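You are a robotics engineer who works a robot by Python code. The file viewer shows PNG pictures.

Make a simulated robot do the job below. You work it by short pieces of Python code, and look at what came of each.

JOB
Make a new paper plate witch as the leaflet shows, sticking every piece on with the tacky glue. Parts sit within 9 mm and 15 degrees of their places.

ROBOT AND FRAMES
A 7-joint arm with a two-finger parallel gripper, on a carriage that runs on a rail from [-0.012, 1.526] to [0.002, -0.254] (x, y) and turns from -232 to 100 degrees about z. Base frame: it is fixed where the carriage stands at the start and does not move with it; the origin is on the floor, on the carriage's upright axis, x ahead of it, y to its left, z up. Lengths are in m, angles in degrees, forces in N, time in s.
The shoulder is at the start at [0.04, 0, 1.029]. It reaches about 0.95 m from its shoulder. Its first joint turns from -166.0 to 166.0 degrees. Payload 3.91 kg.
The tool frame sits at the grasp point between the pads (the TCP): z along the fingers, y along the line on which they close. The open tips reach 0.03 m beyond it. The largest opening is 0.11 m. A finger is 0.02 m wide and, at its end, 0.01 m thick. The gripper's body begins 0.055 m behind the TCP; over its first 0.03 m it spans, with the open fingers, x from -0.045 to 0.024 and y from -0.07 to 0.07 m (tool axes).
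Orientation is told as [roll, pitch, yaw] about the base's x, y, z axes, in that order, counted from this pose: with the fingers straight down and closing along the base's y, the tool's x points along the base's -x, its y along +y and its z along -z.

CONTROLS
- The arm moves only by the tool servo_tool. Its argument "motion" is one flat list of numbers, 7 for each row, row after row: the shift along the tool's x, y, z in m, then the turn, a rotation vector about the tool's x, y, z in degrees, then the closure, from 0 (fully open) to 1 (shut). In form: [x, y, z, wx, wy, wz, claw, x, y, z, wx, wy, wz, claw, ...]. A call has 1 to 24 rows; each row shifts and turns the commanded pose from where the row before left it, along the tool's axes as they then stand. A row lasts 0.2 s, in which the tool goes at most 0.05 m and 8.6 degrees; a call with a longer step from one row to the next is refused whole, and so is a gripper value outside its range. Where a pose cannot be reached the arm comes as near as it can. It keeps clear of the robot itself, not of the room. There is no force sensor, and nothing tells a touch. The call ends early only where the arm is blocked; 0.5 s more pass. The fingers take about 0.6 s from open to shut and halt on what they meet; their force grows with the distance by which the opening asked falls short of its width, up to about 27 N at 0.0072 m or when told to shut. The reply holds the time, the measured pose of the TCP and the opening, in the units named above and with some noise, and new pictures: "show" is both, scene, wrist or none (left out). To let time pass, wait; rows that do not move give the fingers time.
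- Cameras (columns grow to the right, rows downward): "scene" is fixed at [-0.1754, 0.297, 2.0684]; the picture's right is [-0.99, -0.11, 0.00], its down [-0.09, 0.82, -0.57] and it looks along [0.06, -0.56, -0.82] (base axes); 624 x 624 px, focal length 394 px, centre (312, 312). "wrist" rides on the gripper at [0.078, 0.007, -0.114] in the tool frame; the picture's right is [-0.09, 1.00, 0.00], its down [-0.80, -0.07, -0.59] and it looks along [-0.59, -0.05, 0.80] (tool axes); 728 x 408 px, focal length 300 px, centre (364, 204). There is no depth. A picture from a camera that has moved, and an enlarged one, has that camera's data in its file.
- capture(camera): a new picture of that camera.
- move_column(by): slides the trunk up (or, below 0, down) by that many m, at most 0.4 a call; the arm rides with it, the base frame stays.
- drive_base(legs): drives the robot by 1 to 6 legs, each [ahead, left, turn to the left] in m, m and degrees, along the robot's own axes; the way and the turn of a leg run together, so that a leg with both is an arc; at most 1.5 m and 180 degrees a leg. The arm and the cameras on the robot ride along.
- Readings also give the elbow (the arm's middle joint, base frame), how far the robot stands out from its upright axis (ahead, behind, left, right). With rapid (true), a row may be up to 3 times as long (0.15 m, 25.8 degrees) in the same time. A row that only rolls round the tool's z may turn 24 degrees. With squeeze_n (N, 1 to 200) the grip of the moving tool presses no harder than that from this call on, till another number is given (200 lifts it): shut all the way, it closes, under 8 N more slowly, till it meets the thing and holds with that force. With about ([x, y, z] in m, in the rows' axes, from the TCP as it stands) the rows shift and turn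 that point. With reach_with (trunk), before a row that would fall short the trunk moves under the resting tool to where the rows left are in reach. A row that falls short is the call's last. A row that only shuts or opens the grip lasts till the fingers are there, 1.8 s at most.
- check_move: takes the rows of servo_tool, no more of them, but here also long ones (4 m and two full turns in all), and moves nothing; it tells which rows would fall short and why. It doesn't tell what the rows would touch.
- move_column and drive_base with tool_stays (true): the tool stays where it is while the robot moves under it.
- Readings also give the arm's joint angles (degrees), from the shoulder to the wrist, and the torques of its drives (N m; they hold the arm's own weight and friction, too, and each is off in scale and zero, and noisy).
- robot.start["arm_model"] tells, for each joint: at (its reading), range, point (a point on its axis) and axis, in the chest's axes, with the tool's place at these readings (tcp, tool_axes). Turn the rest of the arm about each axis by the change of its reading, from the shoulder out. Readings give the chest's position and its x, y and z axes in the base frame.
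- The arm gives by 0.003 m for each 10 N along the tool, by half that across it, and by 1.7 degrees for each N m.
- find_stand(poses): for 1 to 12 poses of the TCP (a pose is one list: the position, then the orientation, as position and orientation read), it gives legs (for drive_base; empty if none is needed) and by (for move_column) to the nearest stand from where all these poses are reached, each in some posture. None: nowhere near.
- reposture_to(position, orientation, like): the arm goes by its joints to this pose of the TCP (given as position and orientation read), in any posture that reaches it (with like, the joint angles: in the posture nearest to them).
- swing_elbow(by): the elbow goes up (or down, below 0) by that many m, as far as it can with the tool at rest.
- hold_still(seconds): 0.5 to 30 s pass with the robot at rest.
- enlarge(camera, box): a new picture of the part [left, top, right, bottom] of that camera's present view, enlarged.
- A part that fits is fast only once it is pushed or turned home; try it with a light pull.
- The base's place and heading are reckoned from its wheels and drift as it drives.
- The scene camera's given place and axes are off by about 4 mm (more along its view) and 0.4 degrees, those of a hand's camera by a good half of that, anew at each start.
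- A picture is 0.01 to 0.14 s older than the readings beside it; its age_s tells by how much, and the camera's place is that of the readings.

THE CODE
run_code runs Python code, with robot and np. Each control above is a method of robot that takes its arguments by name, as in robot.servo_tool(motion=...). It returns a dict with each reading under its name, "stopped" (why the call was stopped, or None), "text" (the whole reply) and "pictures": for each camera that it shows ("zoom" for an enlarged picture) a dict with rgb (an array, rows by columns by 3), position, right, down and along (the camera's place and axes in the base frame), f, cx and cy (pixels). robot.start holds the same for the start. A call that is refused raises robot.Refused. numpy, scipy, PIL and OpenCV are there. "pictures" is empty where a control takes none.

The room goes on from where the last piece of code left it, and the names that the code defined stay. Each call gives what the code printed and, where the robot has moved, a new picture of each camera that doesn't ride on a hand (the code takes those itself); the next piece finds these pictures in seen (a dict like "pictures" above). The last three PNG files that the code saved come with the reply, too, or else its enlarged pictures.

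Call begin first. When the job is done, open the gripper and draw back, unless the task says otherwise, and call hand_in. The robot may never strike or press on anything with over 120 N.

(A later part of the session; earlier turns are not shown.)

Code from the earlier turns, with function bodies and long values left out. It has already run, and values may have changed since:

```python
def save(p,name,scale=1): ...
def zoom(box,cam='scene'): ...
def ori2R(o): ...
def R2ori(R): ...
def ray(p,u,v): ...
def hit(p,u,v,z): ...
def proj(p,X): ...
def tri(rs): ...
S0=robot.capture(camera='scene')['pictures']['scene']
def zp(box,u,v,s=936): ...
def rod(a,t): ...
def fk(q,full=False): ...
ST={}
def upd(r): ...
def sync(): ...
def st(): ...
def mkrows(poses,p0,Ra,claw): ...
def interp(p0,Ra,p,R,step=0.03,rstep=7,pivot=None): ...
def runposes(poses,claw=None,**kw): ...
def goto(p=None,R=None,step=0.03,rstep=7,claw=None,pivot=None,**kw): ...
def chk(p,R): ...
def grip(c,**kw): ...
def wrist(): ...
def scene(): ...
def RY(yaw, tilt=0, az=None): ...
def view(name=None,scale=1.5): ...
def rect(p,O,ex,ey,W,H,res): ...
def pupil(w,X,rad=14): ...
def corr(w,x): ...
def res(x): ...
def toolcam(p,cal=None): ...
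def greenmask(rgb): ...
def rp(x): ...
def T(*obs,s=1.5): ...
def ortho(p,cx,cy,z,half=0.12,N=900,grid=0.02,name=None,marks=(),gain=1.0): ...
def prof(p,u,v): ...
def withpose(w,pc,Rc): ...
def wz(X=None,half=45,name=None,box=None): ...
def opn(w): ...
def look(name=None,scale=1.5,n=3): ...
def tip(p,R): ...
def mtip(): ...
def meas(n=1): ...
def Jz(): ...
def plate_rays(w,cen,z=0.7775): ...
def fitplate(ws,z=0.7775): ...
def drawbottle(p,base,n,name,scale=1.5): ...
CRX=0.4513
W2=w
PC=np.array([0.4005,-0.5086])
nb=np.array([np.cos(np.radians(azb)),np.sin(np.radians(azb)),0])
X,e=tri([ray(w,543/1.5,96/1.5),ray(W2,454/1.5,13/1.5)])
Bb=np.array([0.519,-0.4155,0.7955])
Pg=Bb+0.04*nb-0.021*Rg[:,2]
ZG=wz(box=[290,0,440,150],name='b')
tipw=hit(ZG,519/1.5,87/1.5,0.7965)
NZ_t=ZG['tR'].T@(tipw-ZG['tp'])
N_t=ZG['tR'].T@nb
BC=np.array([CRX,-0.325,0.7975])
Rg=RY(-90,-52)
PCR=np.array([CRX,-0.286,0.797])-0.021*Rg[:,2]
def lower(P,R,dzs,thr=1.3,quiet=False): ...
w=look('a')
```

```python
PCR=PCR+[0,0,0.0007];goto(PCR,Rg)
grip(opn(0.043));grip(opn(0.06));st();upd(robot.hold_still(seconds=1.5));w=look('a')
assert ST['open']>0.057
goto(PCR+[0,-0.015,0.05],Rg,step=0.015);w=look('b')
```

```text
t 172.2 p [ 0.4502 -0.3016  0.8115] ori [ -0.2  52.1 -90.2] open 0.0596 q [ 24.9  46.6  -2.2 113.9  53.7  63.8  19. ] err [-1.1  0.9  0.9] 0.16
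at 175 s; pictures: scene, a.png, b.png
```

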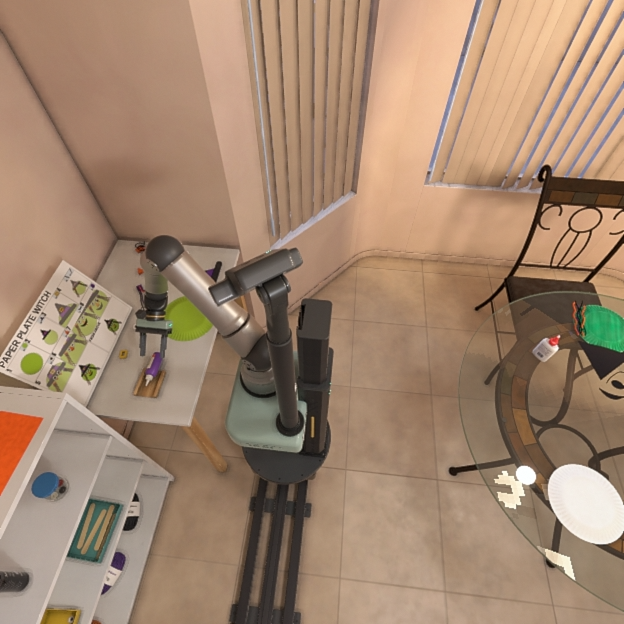

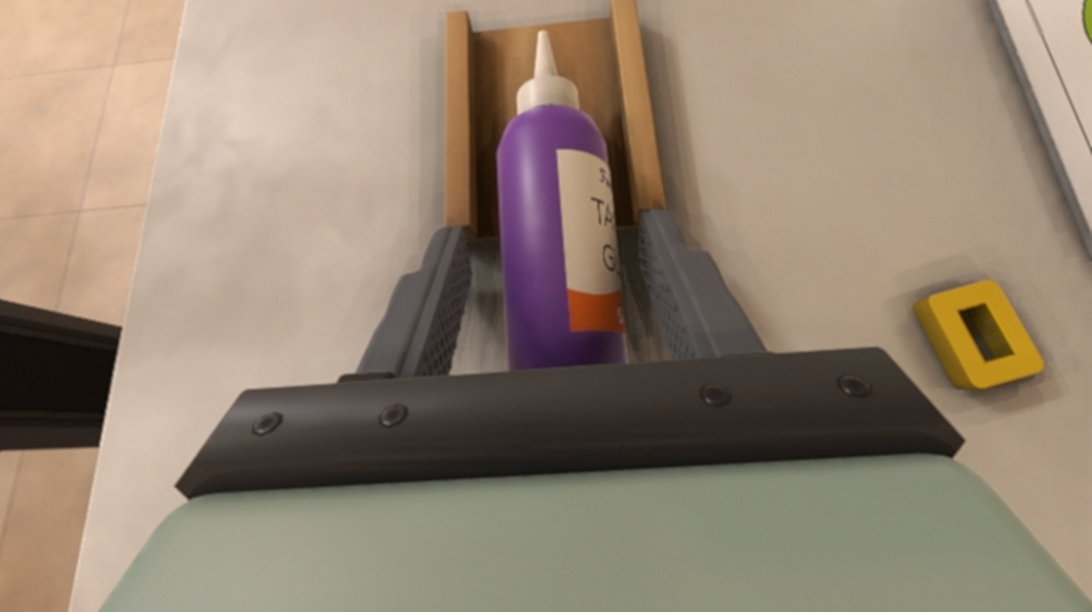

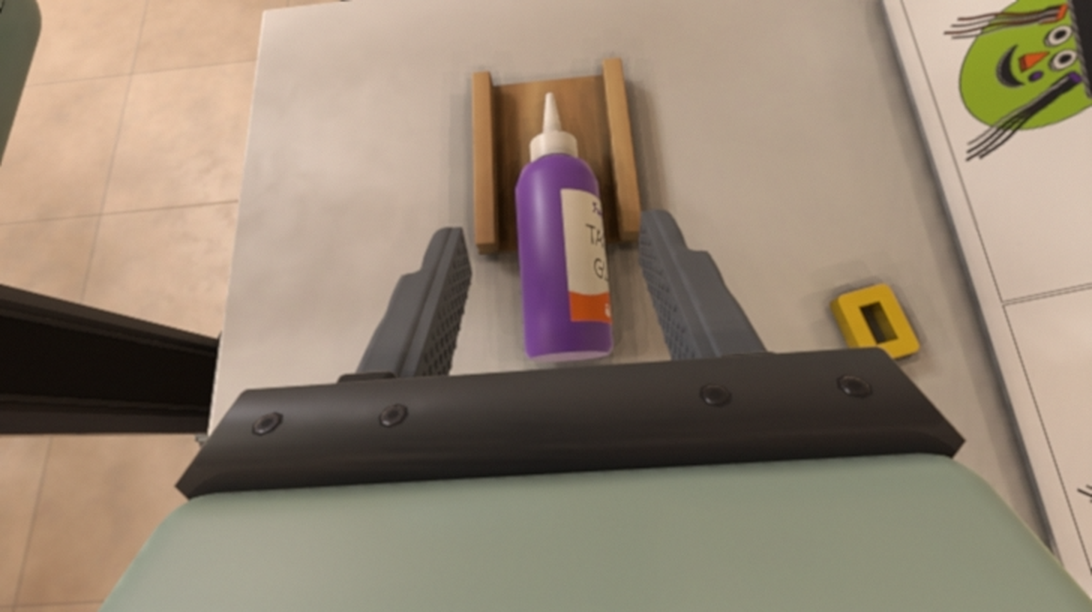

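```python
Rd=RY(-90)
goto([0.43,-0.42,0.92],Rd,claw=opn(0.03),squeeze_n=200);goto(tip([*PC,0.81],Rd),Rd,step=0.02)
dz=lower(tip([*PC,0.788],Rd),Rd,(0.005,0.003,0.002,0.001,0.0,-0.001,-0.002,-0.003));print(dz)
```

```text
0.005 [ 0.4002 -0.5086  0.7929] [-0.3 -0.1 -0.1] [ -0.13 -16.76  -1.43  -5.19   0.06  -0.04   0.1 ]
0.003 [ 0.4005 -0.5083  0.7917] [0.  0.2 0.7] [  0.23 -15.57  -1.23  -4.33   0.09  -0.21   0.04]
0.002 [ 0.4005 -0.5084  0.7916] [-0.   0.2  1.6] [ -1.33 -14.89  -0.68  -2.95   0.21   0.31   0.2 ]
0.002
at 181 s; pictures: scene
```

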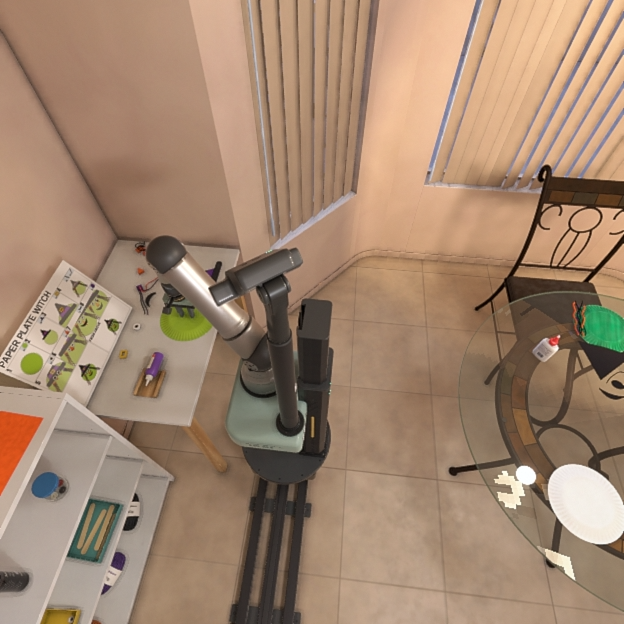

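```python
ZP=0.7917;ZT=0.7797
goto(tip([0.4115,-0.4865,0.7905],Rd),Rd,step=0.004);st();goto(ST['cp']+[0,0,0.02],step=0.007)
goto([0.41,-0.465,0.95],Rd,claw=0);w=look('a')
def fitplate2(w,z=0.7775):
    global PC
    g=greenmask(w['rgb'])
    best=None;p0=PC.copy()
    for d in [(0,0),(0.01,0.02),(0.005,0.01)]:
        PC=p0+d
        try: r=fitplate([w],z)
        except Exception: continue
        if best is None or r[1]>best[1]: best=r
    PC=best[0][:2].copy();r=fitplate([w],z);PC=r[0][:2].copy();return r
print(fitplate2(w))
```

```text
t 182.4 p [ 0.4105 -0.4857  0.8212] ori [  0.    0.1 -90. ] open 0.0291 q [ 15.6  34.  -19.1 120.4  22.   29.   38.9] err [-1.   0.8  0.7] 0.1
(array([ 0.4049, -0.4988,  0.1098]), 95, np.float64(0.0001))
at 185 s; pictures: scene, a.png
```

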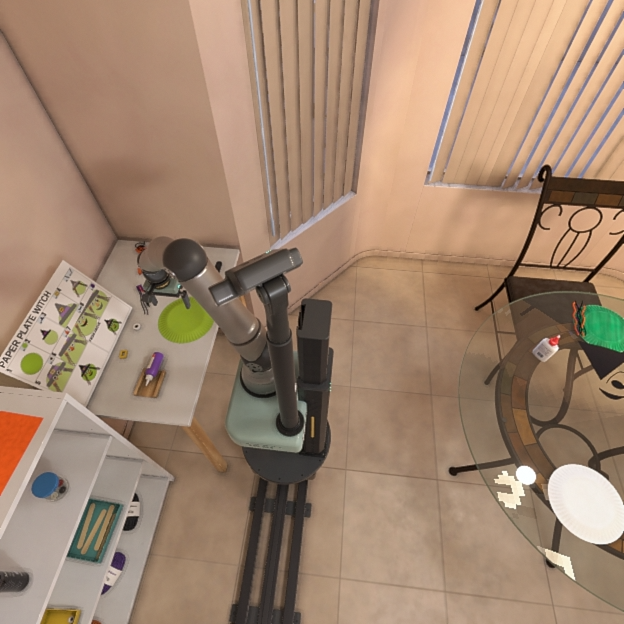

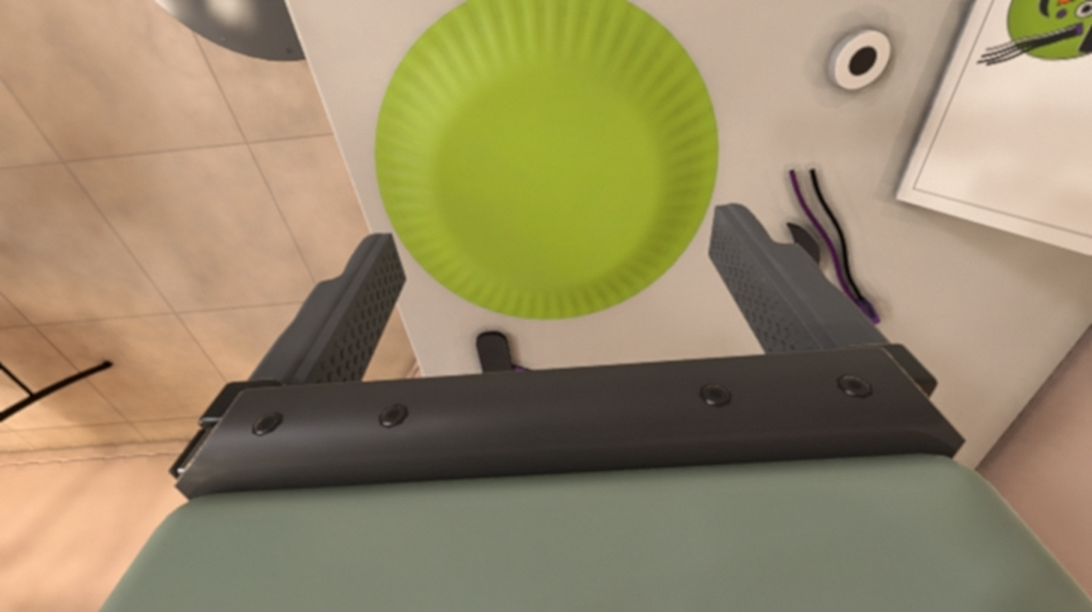

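```python
def face(u,v): return np.array([PC[0]+v,PC[1]-u])
def take_bottle(dx=0.002):
    P=PCR+[dx,0,0]
    goto(P+[0,-0.02,0.075],Rg,claw=opn(0.066),squeeze_n=200,step=0.035,rstep=8)
    runposes(interp(ST['cp'],Rg,P+[0,-0.003,0.012],Rg,0.018)+interp(P+[0,-0.003,0.012],Rg,P,Rg,0.006))
    grip(opn(0.047));grip(1.0,squeeze_n=6);upd(robot.hold_still(seconds=0.5))
    look();z=wz(box=[320,0,400,80]);assert 0.035<ST['open']<0.040,ST['open']
    return z
z=take_bottle();st();save(z,'a.png',1.5);save(ST['w'],'b.png',1.5)
```

```text
t 190.5 p [ 0.4534 -0.3017  0.8117] ori [ -0.5  52.1 -90.2] open 0.0373 q [ 21.7  46.7  -5.8 113.5  55.5  65.8  18.1] err [0.1 0.8 1.1] 0.38
at 191 s; pictures: scene, a.png, b.png
```

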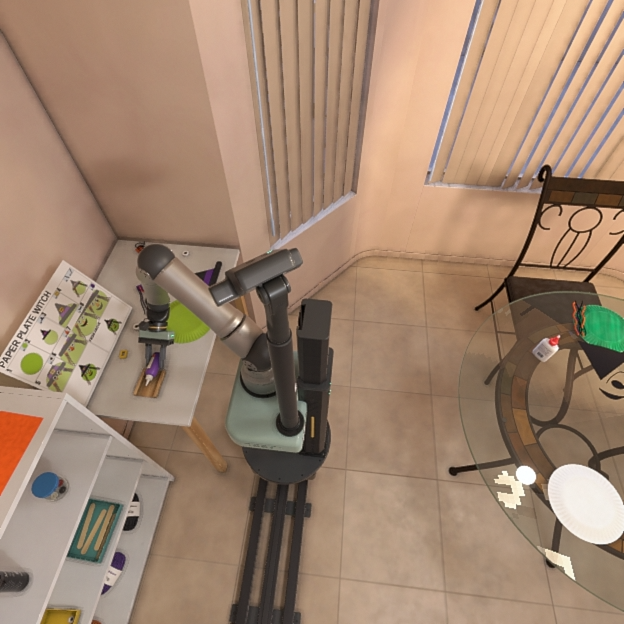

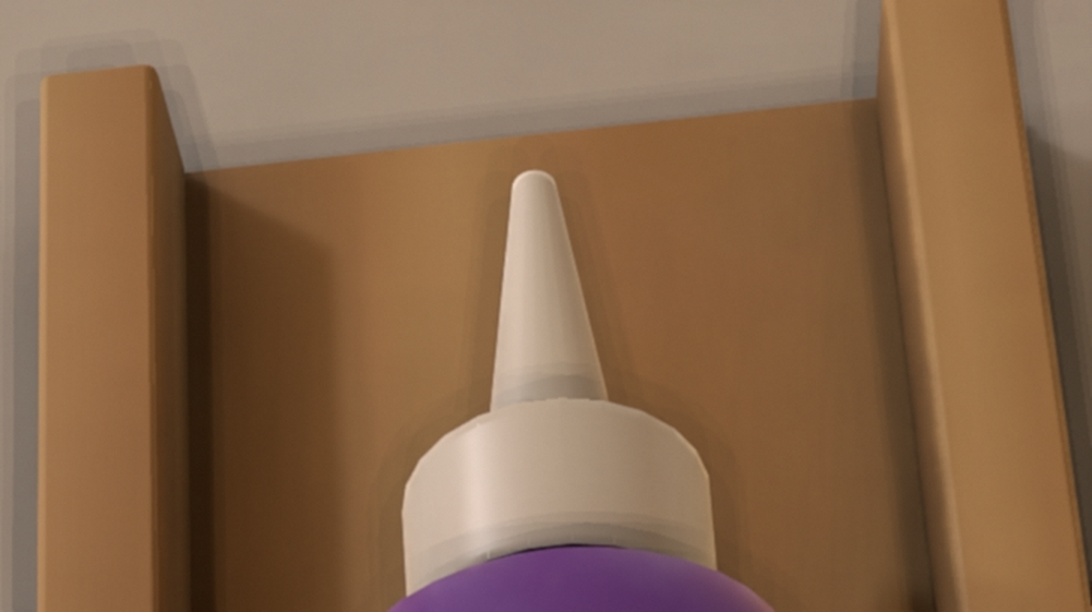

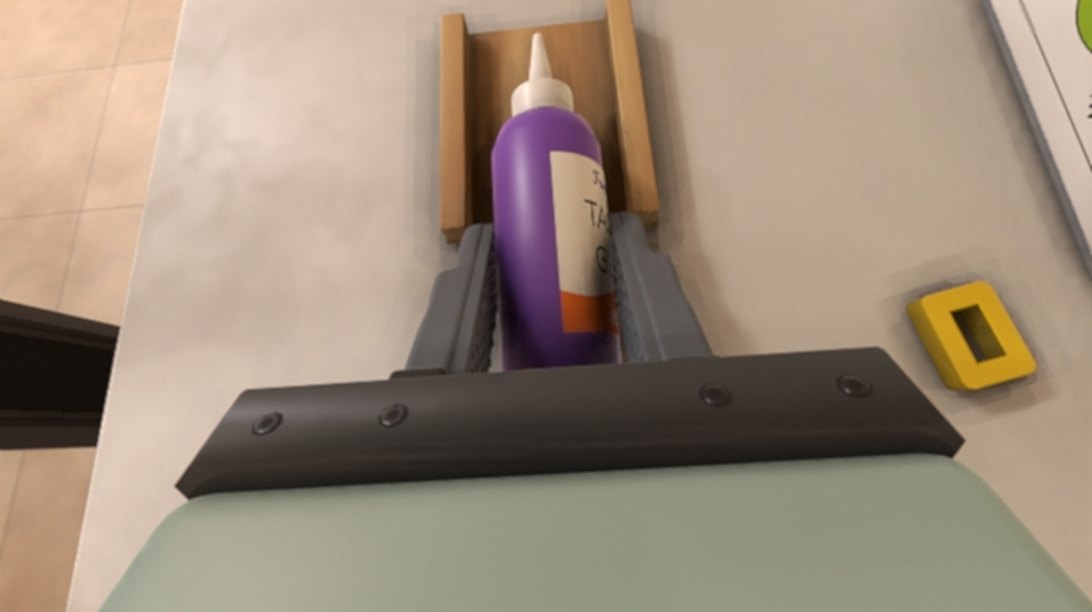

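```python
Rq=RY(-90,40)
def nz_pose(xy,z,R=None):
    R=Rq if R is None else R
    return np.r_[xy,z]-R@NZ_t
def to_glue(xy,h=0.02):
    goto(ST['cp']+[0,-0.005,0.035],step=0.012)
    goto([0.45,-0.35,0.93],RY(-90,-15),rstep=8)
    goto(nz_pose(xy,ZP+0.05),Rq,rstep=7)
    goto(nz_pose(xy,ZP+h),Rq,step=0.012)
G=face(0,0.05)
to_glue(G);st();w=look('a');z=wz(box=[320,0,400,80],name='b')
c=proj(S0,np.r_[G,ZP]);zs=zoom([int(c[0]-25),int(c[1]-25),int(c[0]+25),int(c[1]+25)]);save(zs,'c.png',1.3)
```

```text
t 195.8 p [ 0.4547 -0.4855  0.9193] ori [ -0.2 -39.7 -90.1] open 0.0373 q [-29.9  36.5 -52.7 121.6 -24.   25.8  97.2] err [-0.7  0.4 -0.5] 0.41
at 196 s; pictures: scene, a.png, b.png, c.png
```

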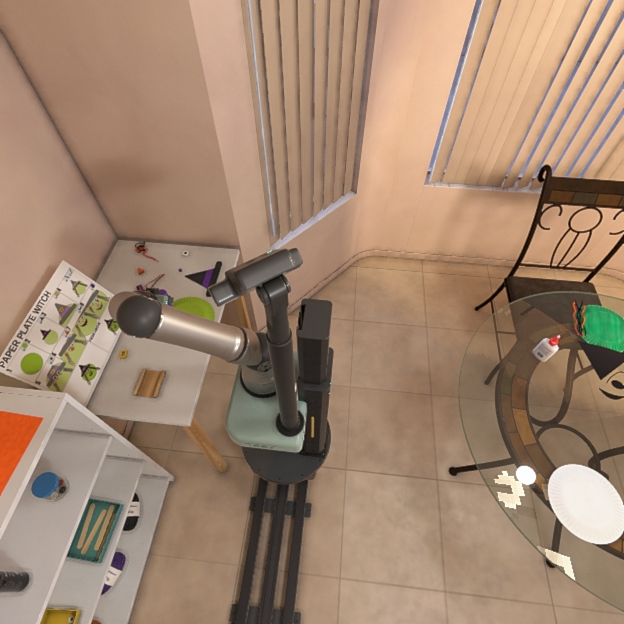

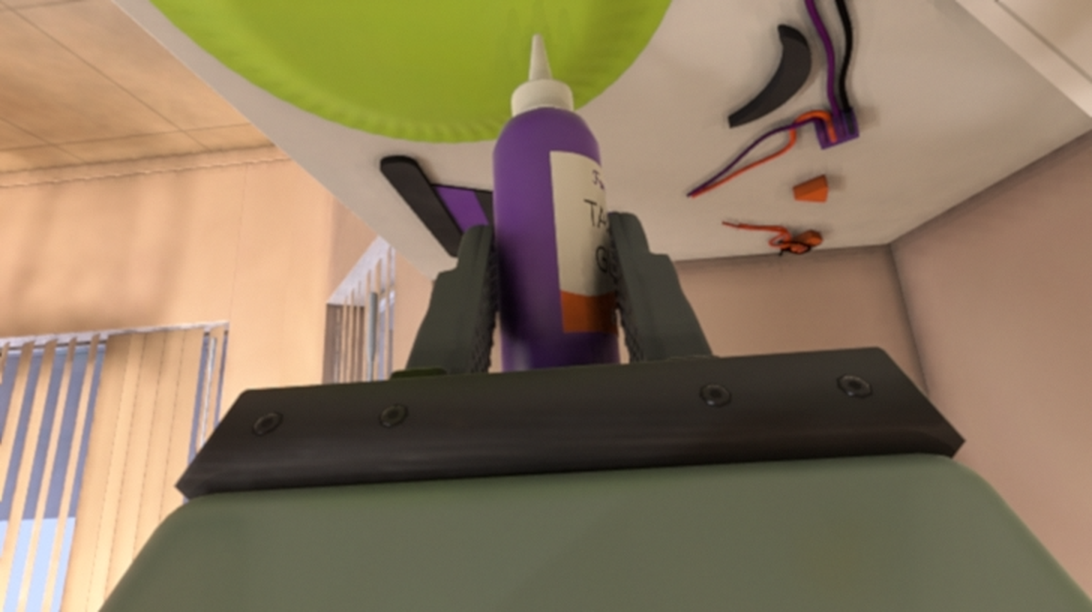

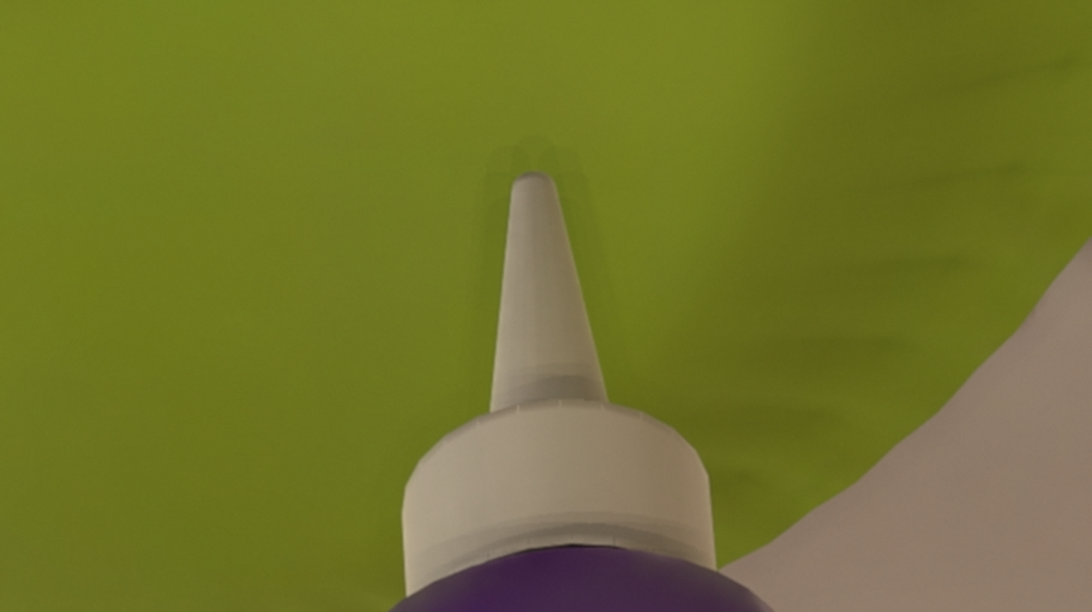

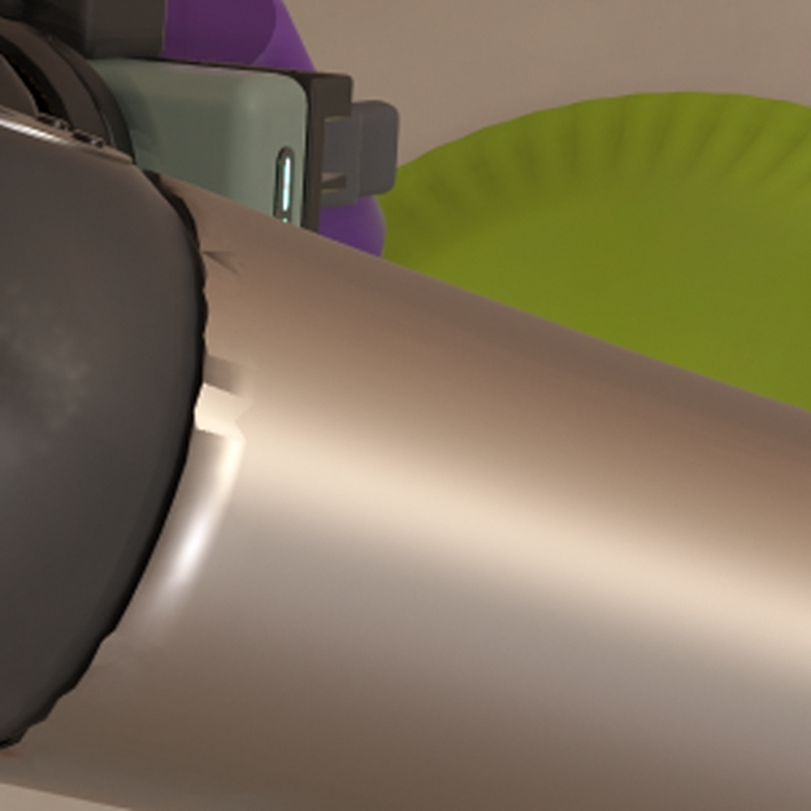

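```python
dz=lower(nz_pose(G,ZP),Rq,(0.010,0.007,0.005,0.003,0.0015,0.0,-0.0015,-0.003,-0.0045,-0.006,-0.0075),thr=1.1);print(dz)
w=look();z=wz(box=[320,0,400,80],name='a')
goto(ST['cp']+[0,0,0.005]);w=look();z=wz(box=[320,0,400,80],name='b')
```

```text
0.01 [ 0.4548 -0.5044  0.8862] [-0.4  0.7 -0.5] [  0.2  -14.33  -4.69  -4.87  -0.26   0.05   0.13]
0.007 [ 0.4545 -0.5043  0.8837] [-0.8  0.8 -0. ] [  0.05 -14.64  -4.82  -4.83  -0.3    0.05   0.12]
0.005 [ 0.4553 -0.5053  0.8821] [ 0.1 -0.2  0.3] [ -0.08 -14.61  -5.03  -4.91  -0.31   0.08   0.12]
0.003 [ 0.4558 -0.5048  0.8797] [ 0.5  0.3 -0.1] [ -0.52 -14.89  -5.27  -4.79  -0.36   0.05   0.13]
0.0015 [ 0.4559 -0.505   0.8779] [ 0.7  0.1 -0.3] [ -0.12 -15.    -5.13  -4.83  -0.29   0.1    0.12]
0.0 [ 0.4548 -0.5039  0.8774] [-0.5  1.2  0.7] [  0.09 -14.91  -5.2   -4.84  -0.31   0.11   0.13]
-0.0015 [ 0.4548 -0.5041  0.8749] [-0.4  1.1 -0.3] [ -0.16 -15.21  -5.15  -4.79  -0.32   0.1    0.14]
-0.003 [ 0.4544 -0.5041  0.8732] [-0.8  1.  -0.5] [ -0.13 -14.96  -5.07  -4.74  -0.29   0.1    0.13]
-0.0045 [ 0.455  -0.5046  0.8716] [-0.2  0.5 -0.7] [ -0.05 -15.02  -5.17  -4.83  -0.32   0.08   0.11]
-0.006 [ 0.4549 -0.5047  0.8706] [-0.4  0.4 -0.1] [ -0.69 -14.37  -4.93  -4.14  -0.18   0.01   0.15]
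-0.0075 [ 0.4549 -0.5047  0.8707] [-0.4  0.5  1.4] [ -0.65 -13.74  -4.38  -3.92  -0.06   0.     0.14]
None
at 202 s; pictures: scene, a.png, b.png
```

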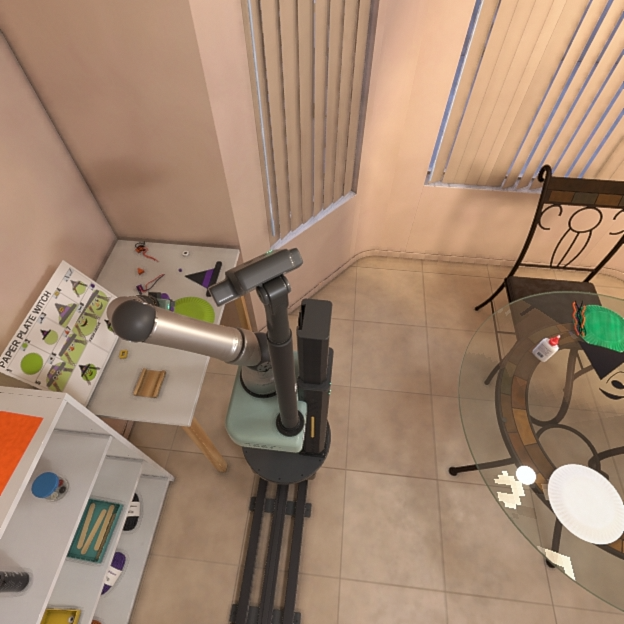

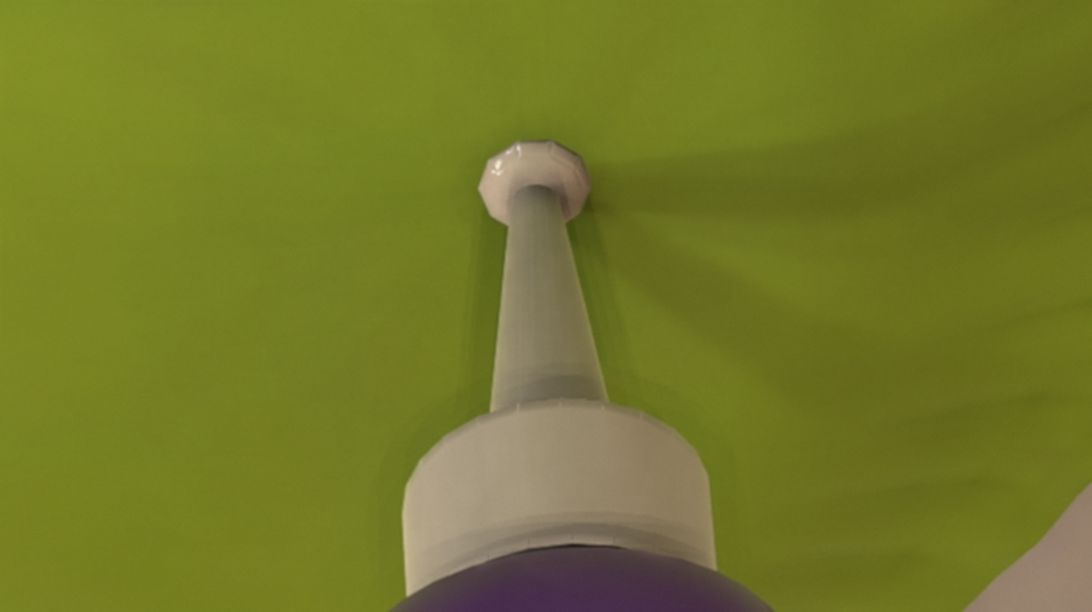

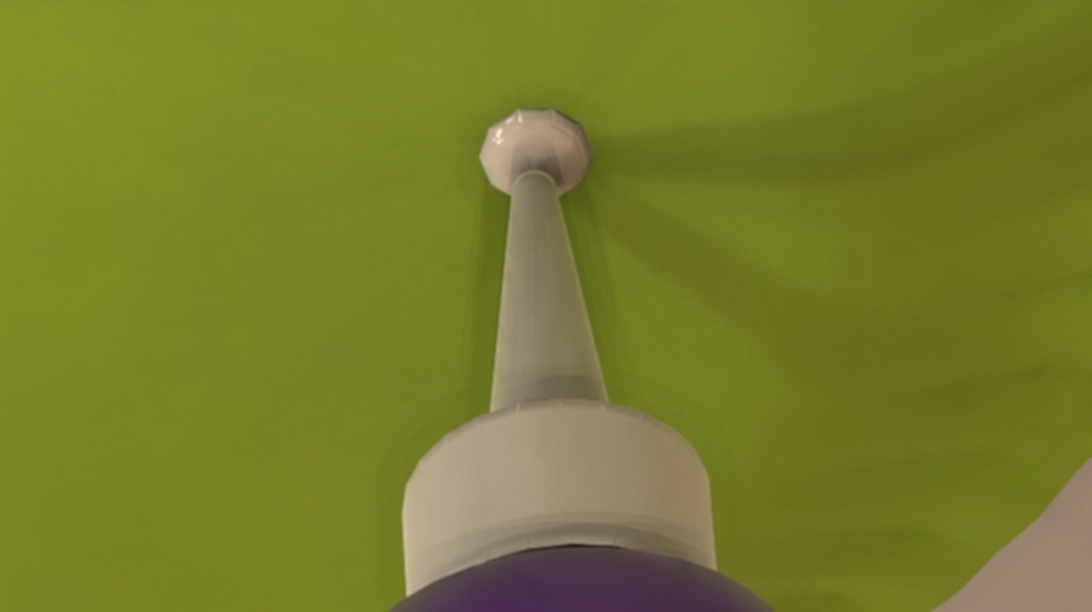

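```python
D0=hit(z,535/1.5,152/1.5,0.791);print(D0,G)
NZ_t=NZ_t+Rq.T@np.r_[D0[:2]-G,0.0058];print(NZ_t)
def dab(xy,zs=None,h=0.008,press=0.0008,dwell=0.5):
    zs=ZP if zs is None else zs
    up=ST['cp'].copy();P=nz_pose(xy,zs);up[2]=max(up[2],P[2]+h)
    poses=interp(ST['cp'],Rq,up,Rq,0.01)+interp(up,Rq,P+[0,0,h],Rq,0.015)+[(P+[0,0,h],Rq),(P+[0,0,0.003],Rq),(P+[0,0,-press],Rq)]
    runposes(poses);e=(ST['p']-ST['cp'])[2];t2=ST['tau'].copy()
    if dwell: upd(robot.hold_still(seconds=dwell))
    goto(P+[0,0,h],Rq,step=0.005)
    print('dab',xy.round(4),'t',ST['t'],round(e*1000,1),t2)
for uv in [(-0.033,0.048),(0.033,0.048),(0,0.064)]: dab(face(*uv))
goto(nz_pose(face(0,0.05)+[0,0.04],ZP+0.02),Rq,step=0.02);w=look();z=wz(box=[300,0,420,120],name='a');print(ST['t'])
```

```text
[ 0.4538 -0.4944  0.791 ] [ 0.4549 -0.4988]
[ 0.0593 -0.0016  0.0838]
dab [ 0.4529 -0.4658] t 205.0 1.7 [ -0.74 -14.03  -4.52  -4.01  -0.18  -0.04   0.15]
dab [ 0.4529 -0.5318] t 208.3 1.1 [ -0.65 -14.06  -4.52  -4.08  -0.06  -0.03   0.11]
dab [ 0.4689 -0.4988] t 211.3 0.8 [  0.32 -14.44  -3.94  -4.58   0.02   0.02   0.08]
212.4
at 212 s; pictures: scene, a.png
```

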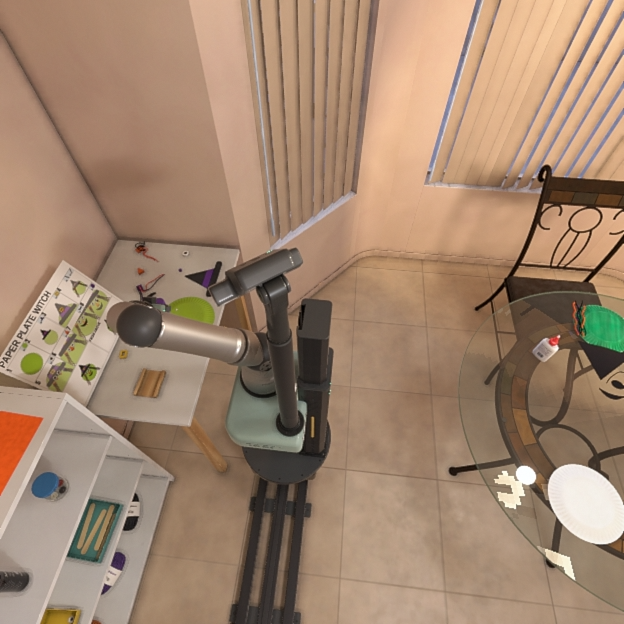

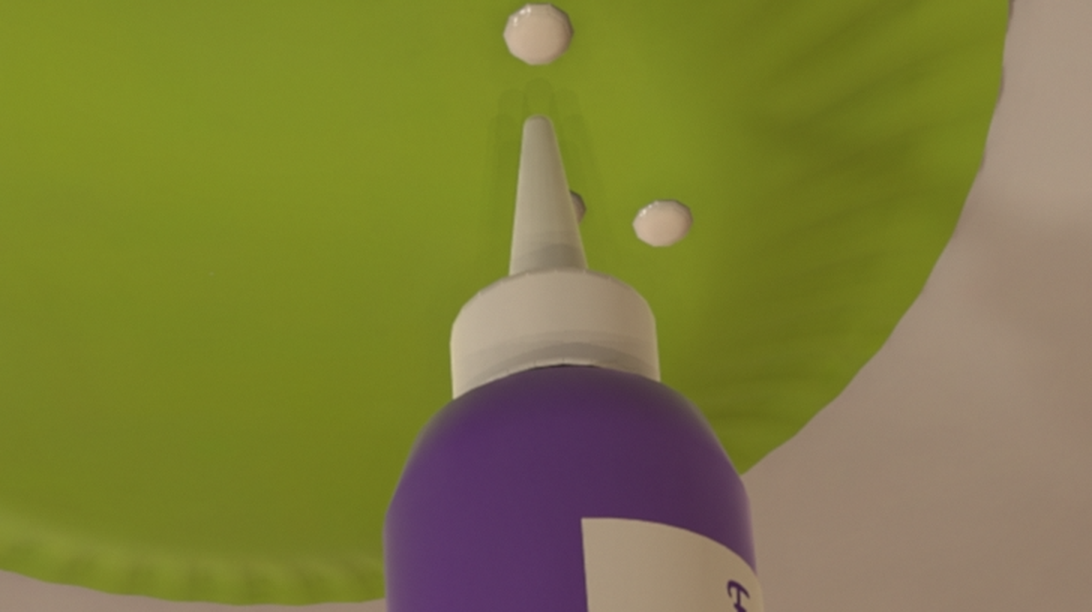

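```python
def put_bottle(dy=0.0):
    P=PCR+[0,dy,0]
    goto(ST['cp']+[0,0.01,0.03],step=0.02)
    goto([0.45,-0.35,0.93],RY(-90,-15),rstep=8)
    goto(P+[0,-0.005,0.04],Rg,rstep=8)
    runposes(interp(ST['cp'],Rg,P+[0,0,0.008],Rg,0.014)+interp(P+[0,0,0.008],Rg,P+[0,0,-0.0003],Rg,0.003))
    grip(opn(0.043));grip(opn(0.06))
    assert ST['open']>0.056,ST['open']
    goto(P+[0,-0.015,0.05],Rg,step=0.02,squeeze_n=200)
    return look()
w=put_bottle();save(w,'a.png',1);print(ST['t'])
goto([0.41,-0.475,0.93],Rd,rstep=8,claw=0);w=look();print(fitplate([w]));ortho(w,*PC,0.791,0.12,name='b')
goto(tip([0.349,-0.71,0.815],Rd),Rd,claw=opn(0.04));w=look();ortho(w,0.37,-0.71,0.786,0.10,name='c',gain=1.5,grid=0.01);st()
```

```text
220.0
(array([ 0.4045, -0.4987,  0.11  ]), 86, np.float64(8e-05))
t 224.1 p [ 0.3491 -0.7108  0.846 ] ori [ -0.4   0.4 -89.8] open 0.0402 q [ 37.6  43.7 -25.3  96.7  24.3  45.5  15.8] err [ 0.1 -0.8  1. ] 0.6
at 224 s; pictures: scene, a.png, b.png, c.png
```

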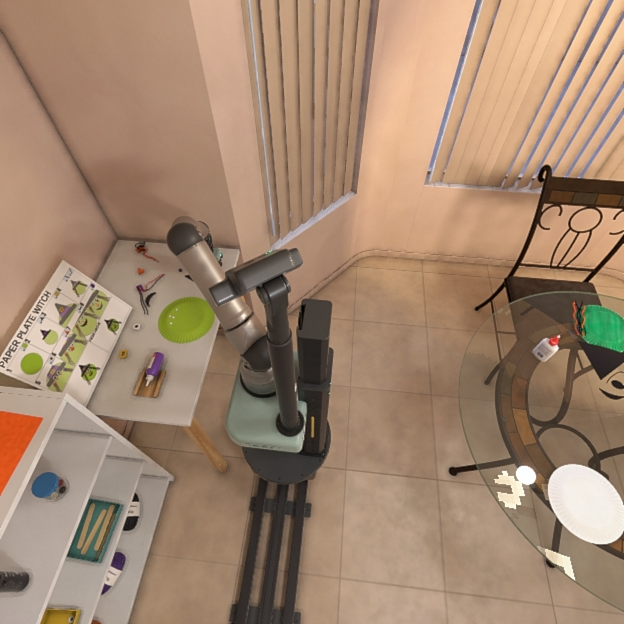

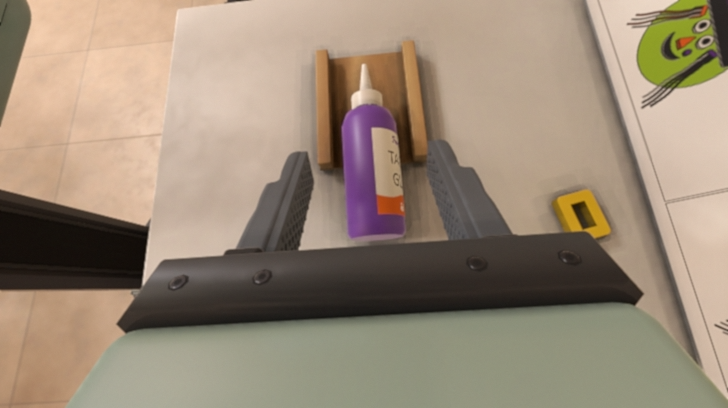

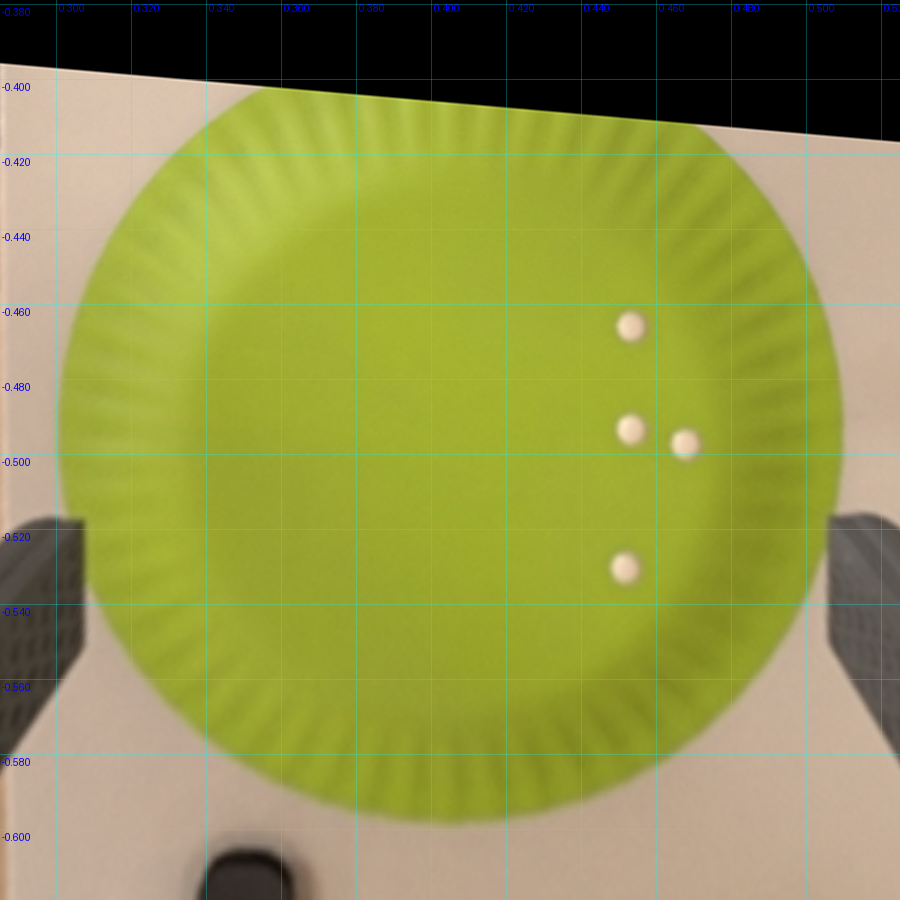

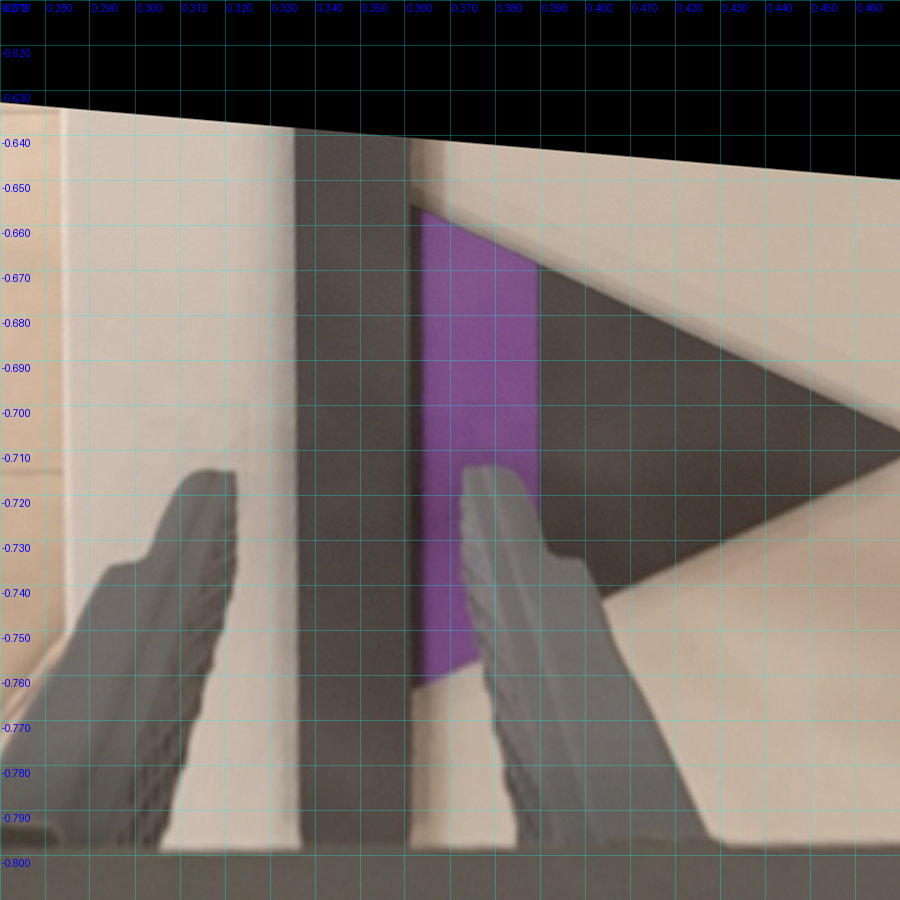

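```python
goto(tip([0.3487,-0.710,0.790],Rd),Rd,step=0.013);goto(tip([0.3487,-0.710,0.7828],Rd),Rd,step=0.004)
grip(1.0,squeeze_n=12);st();meas();hz=mtip()[2];print(mtip())
goto(ST['cp']+[0,0,0.035],step=0.01)
PC=np.array([0.4047,-0.4987])
HT=face(0,0.050)
goto(tip([*HT,0.82],Rd),Rd,step=0.03);goto(tip([*HT,0.801],Rd),Rd,step=0.01);st()
w=look('a');print(mtip());ortho(w,0.47,-0.50,0.800,0.12,name='b',gain=1.3,marks=[HT,face(0,0.1755)])
```

```text
t 226.9 p [ 0.3476 -0.7092  0.8131] ori [ -0.4   0.3 -89.9] open 0.0256 q [ 38.6  46.7 -23.7  97.2  25.8  42.   14.8] err [-1.1  0.8  0.3] 0.51
[ 0.3483 -0.7091  0.7833]
t 231.0 p [ 0.4534 -0.4967  0.8342] ori [ -0.4   0.3 -89.9] open 0.0255 q [ 10.9  37.5 -24.2 111.8  24.9  36.3  38.9] err [-1.3  2.   3.2] 0.51
[ 0.4535 -0.4975  0.8035]
at 231 s; pictures: scene, a.png, b.png
```

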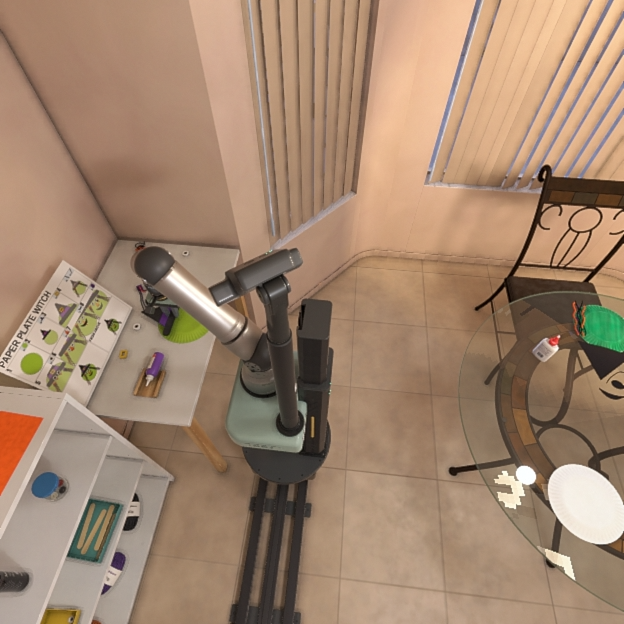

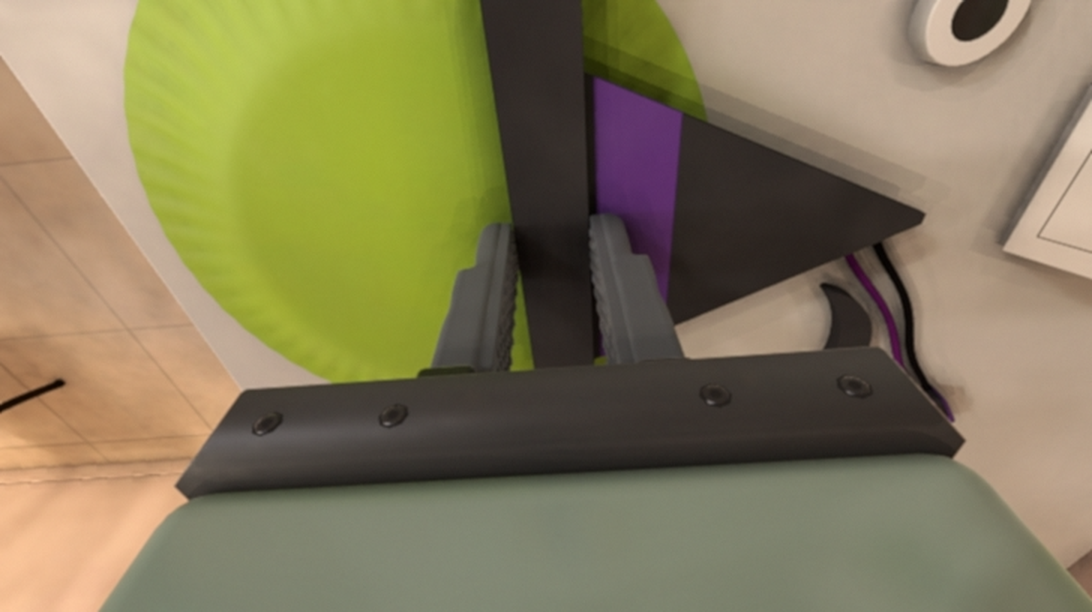

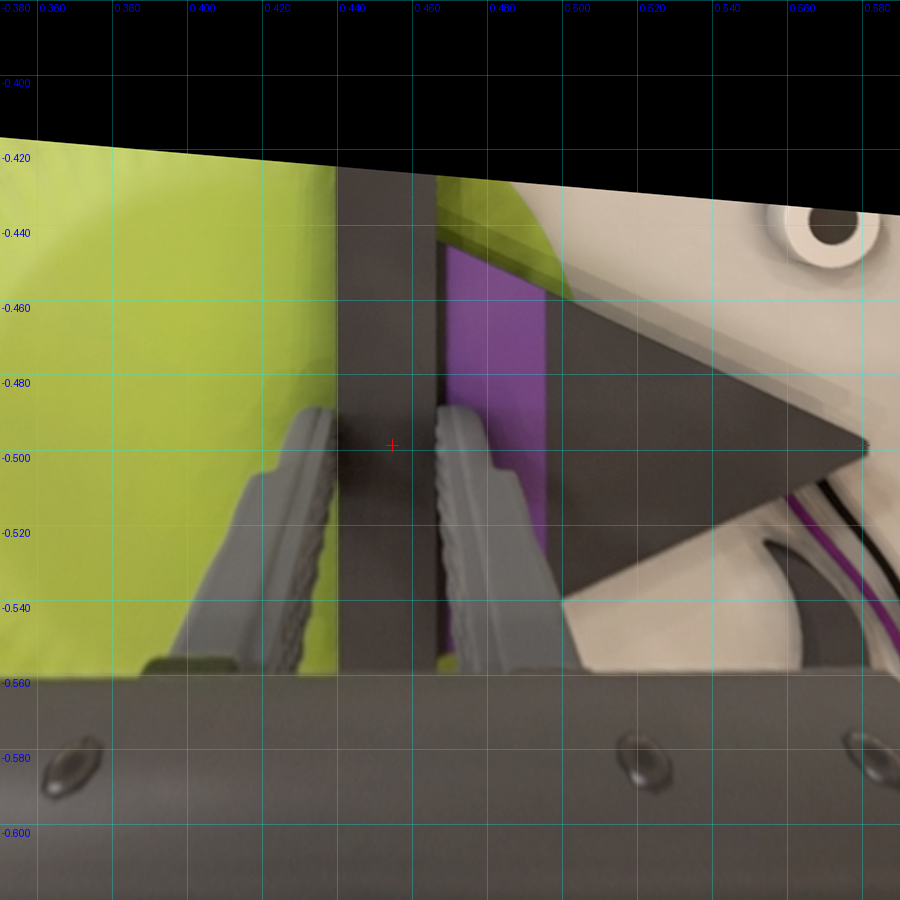

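```python
Ph=tip([HT[0]+0.0005,HT[1],0.795],Rd)
dz=lower(Ph,Rd,(0.003,0.001,-0.0005,-0.002,-0.0035),thr=3.0);print(dz)
upd(robot.hold_still(seconds=8));print(ST['tau'],ST['t'])
goto(Ph+[0,0,0.0],Rd);meas();print(mtip(),ST['tau'])
grip(opn(0.0295));goto(Ph+[0,0,0.004],Rd);grip(opn(0.045));goto(Ph+[0,0,0.03],Rd,step=0.01)
goto([0.45,-0.475,0.93],Rd,claw=0,squeeze_n=200);w=look('a');print(fitplate([w]));ortho(w,0.45,-0.50,0.796,0.15,name='b',gain=1.3,marks=[HT,face(0,0.1755)])
```

```text
0.003 [ 0.4536 -0.4981  0.7991] [-1.4  0.5  1.1] [  0.25 -17.9   -2.18  -5.33   0.09  -0.02   0.04]
0.001 [ 0.4536 -0.4976  0.7978] [-1.4  1.   1.8] [ -0.01 -18.55  -2.31  -5.45   0.05   0.01   0.07]
-0.0005 [ 0.454  -0.4974  0.7961] [-1.   1.2  1.6] [ -0.02 -18.26  -2.31  -5.53   0.03   0.01   0.06]
-0.002 [ 0.4542 -0.4974  0.796 ] [-0.8  1.1  3. ] [ -0.48 -16.15  -1.27  -5.48   0.28  -0.19   0.14]
-0.0035 [ 0.4544 -0.4974  0.796 ] [-0.6  1.1  4.5] [  0.3  -14.59  -1.53  -4.1    0.07  -0.28   0.04]
-0.0035
[ -0.65 -15.48  -2.01  -4.16  -0.03  -0.27   0.15] 241.3
[ 0.4545 -0.4976  0.796 ] [ -0.66 -18.31  -2.57  -4.71  -0.08  -0.15   0.13]
(array([ 0.4063, -0.4984,  0.1098]), 57, np.float64(0.00012))
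at 246 s; pictures: scene, a.png, b.png
```

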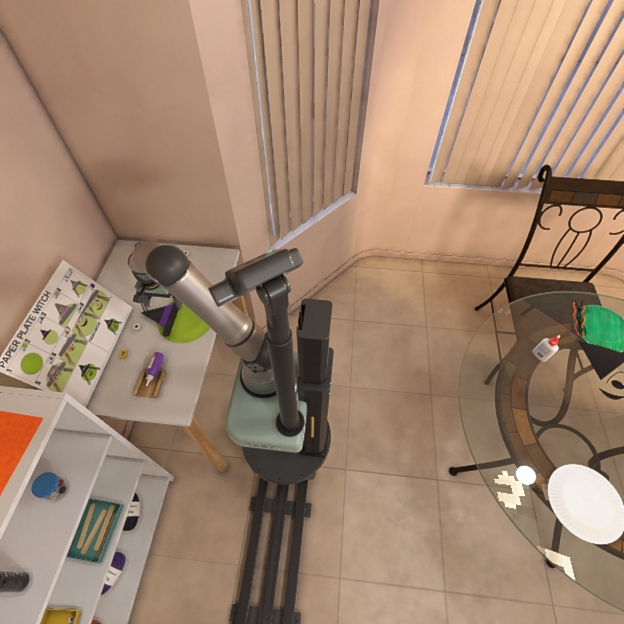

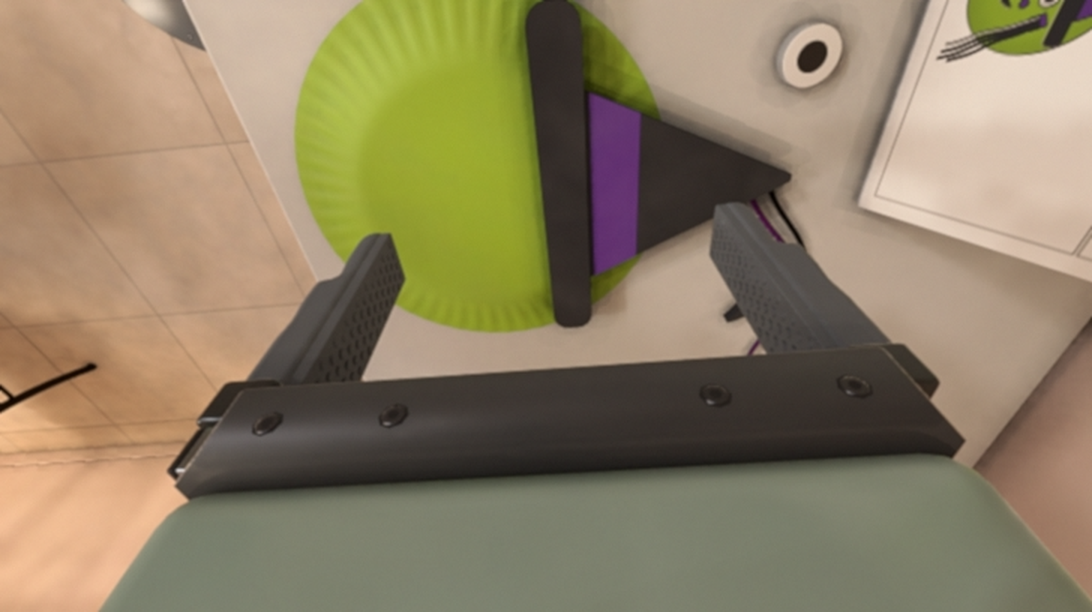

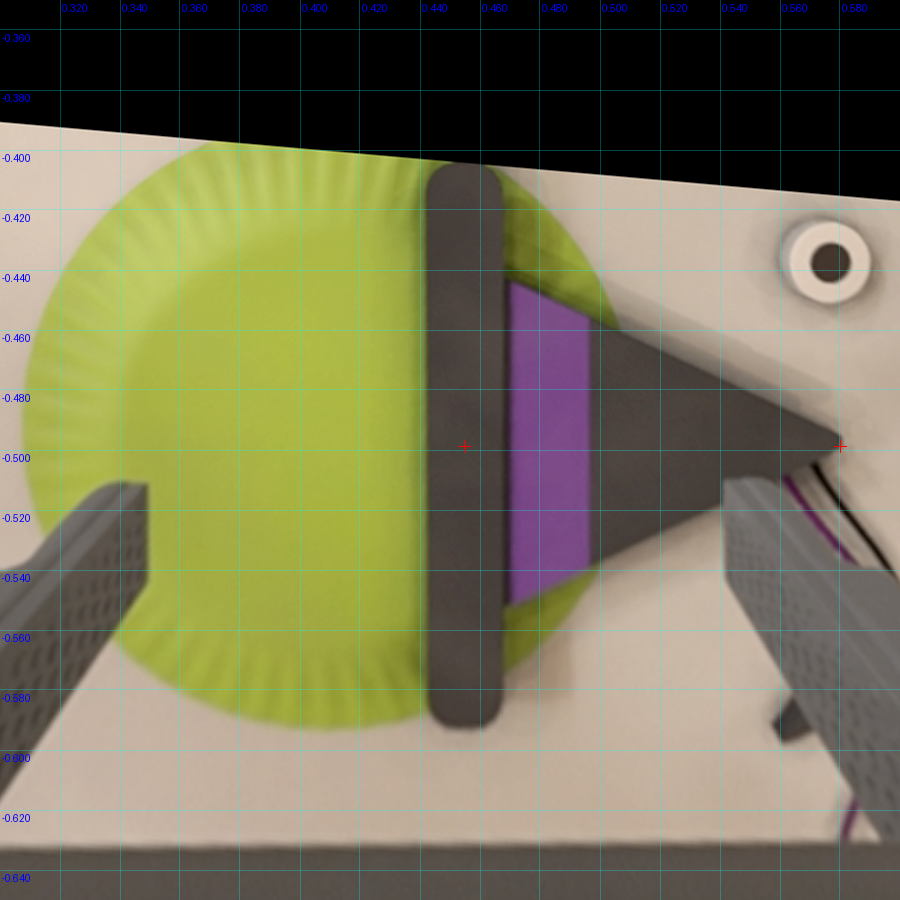

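```python
T_HAT=233.0
Ro=RY(-28,46)
HB=np.array([0.723,-0.831])
def corner_pose(xy,zc,R):
    # TCP that puts the fingertips' lowest edge at xy, height zc
    s=1 if R[2,0]<0 else -1
    return np.r_[xy,zc]-R@np.array([0.01*s,0,0.03])
Po=corner_pose(HB,ZT+0.003,Ro);print(Po)
goto([0.55,-0.66,0.93],RY(-35,25),claw=opn(0.045));print(chk(Po,Ro))
goto(Po-0.05*Ro[:,2]+[0,0,0.01],Ro,step=0.02);st();w=look('a');ZH2=wz(np.r_[HB,0.787],40,'b')
ortho(ZH2,0.72,-0.835,0.789,0.05,grid=0.01,name='c',gain=1.3)
```

```text
[ 0.7101 -0.8241  0.8107]
every row is in reach
t 251.6 p [ 0.6768 -0.8061  0.8552] ori [  0.  -45.8 -28.1] open 0.0454 q [ 47.3  67.2   9.2  52.7  16.8  17.2 -33.1] err [-1.5  1.1 -0.3] 0.22
at 252 s; pictures: scene, a.png, b.png, c.png
```

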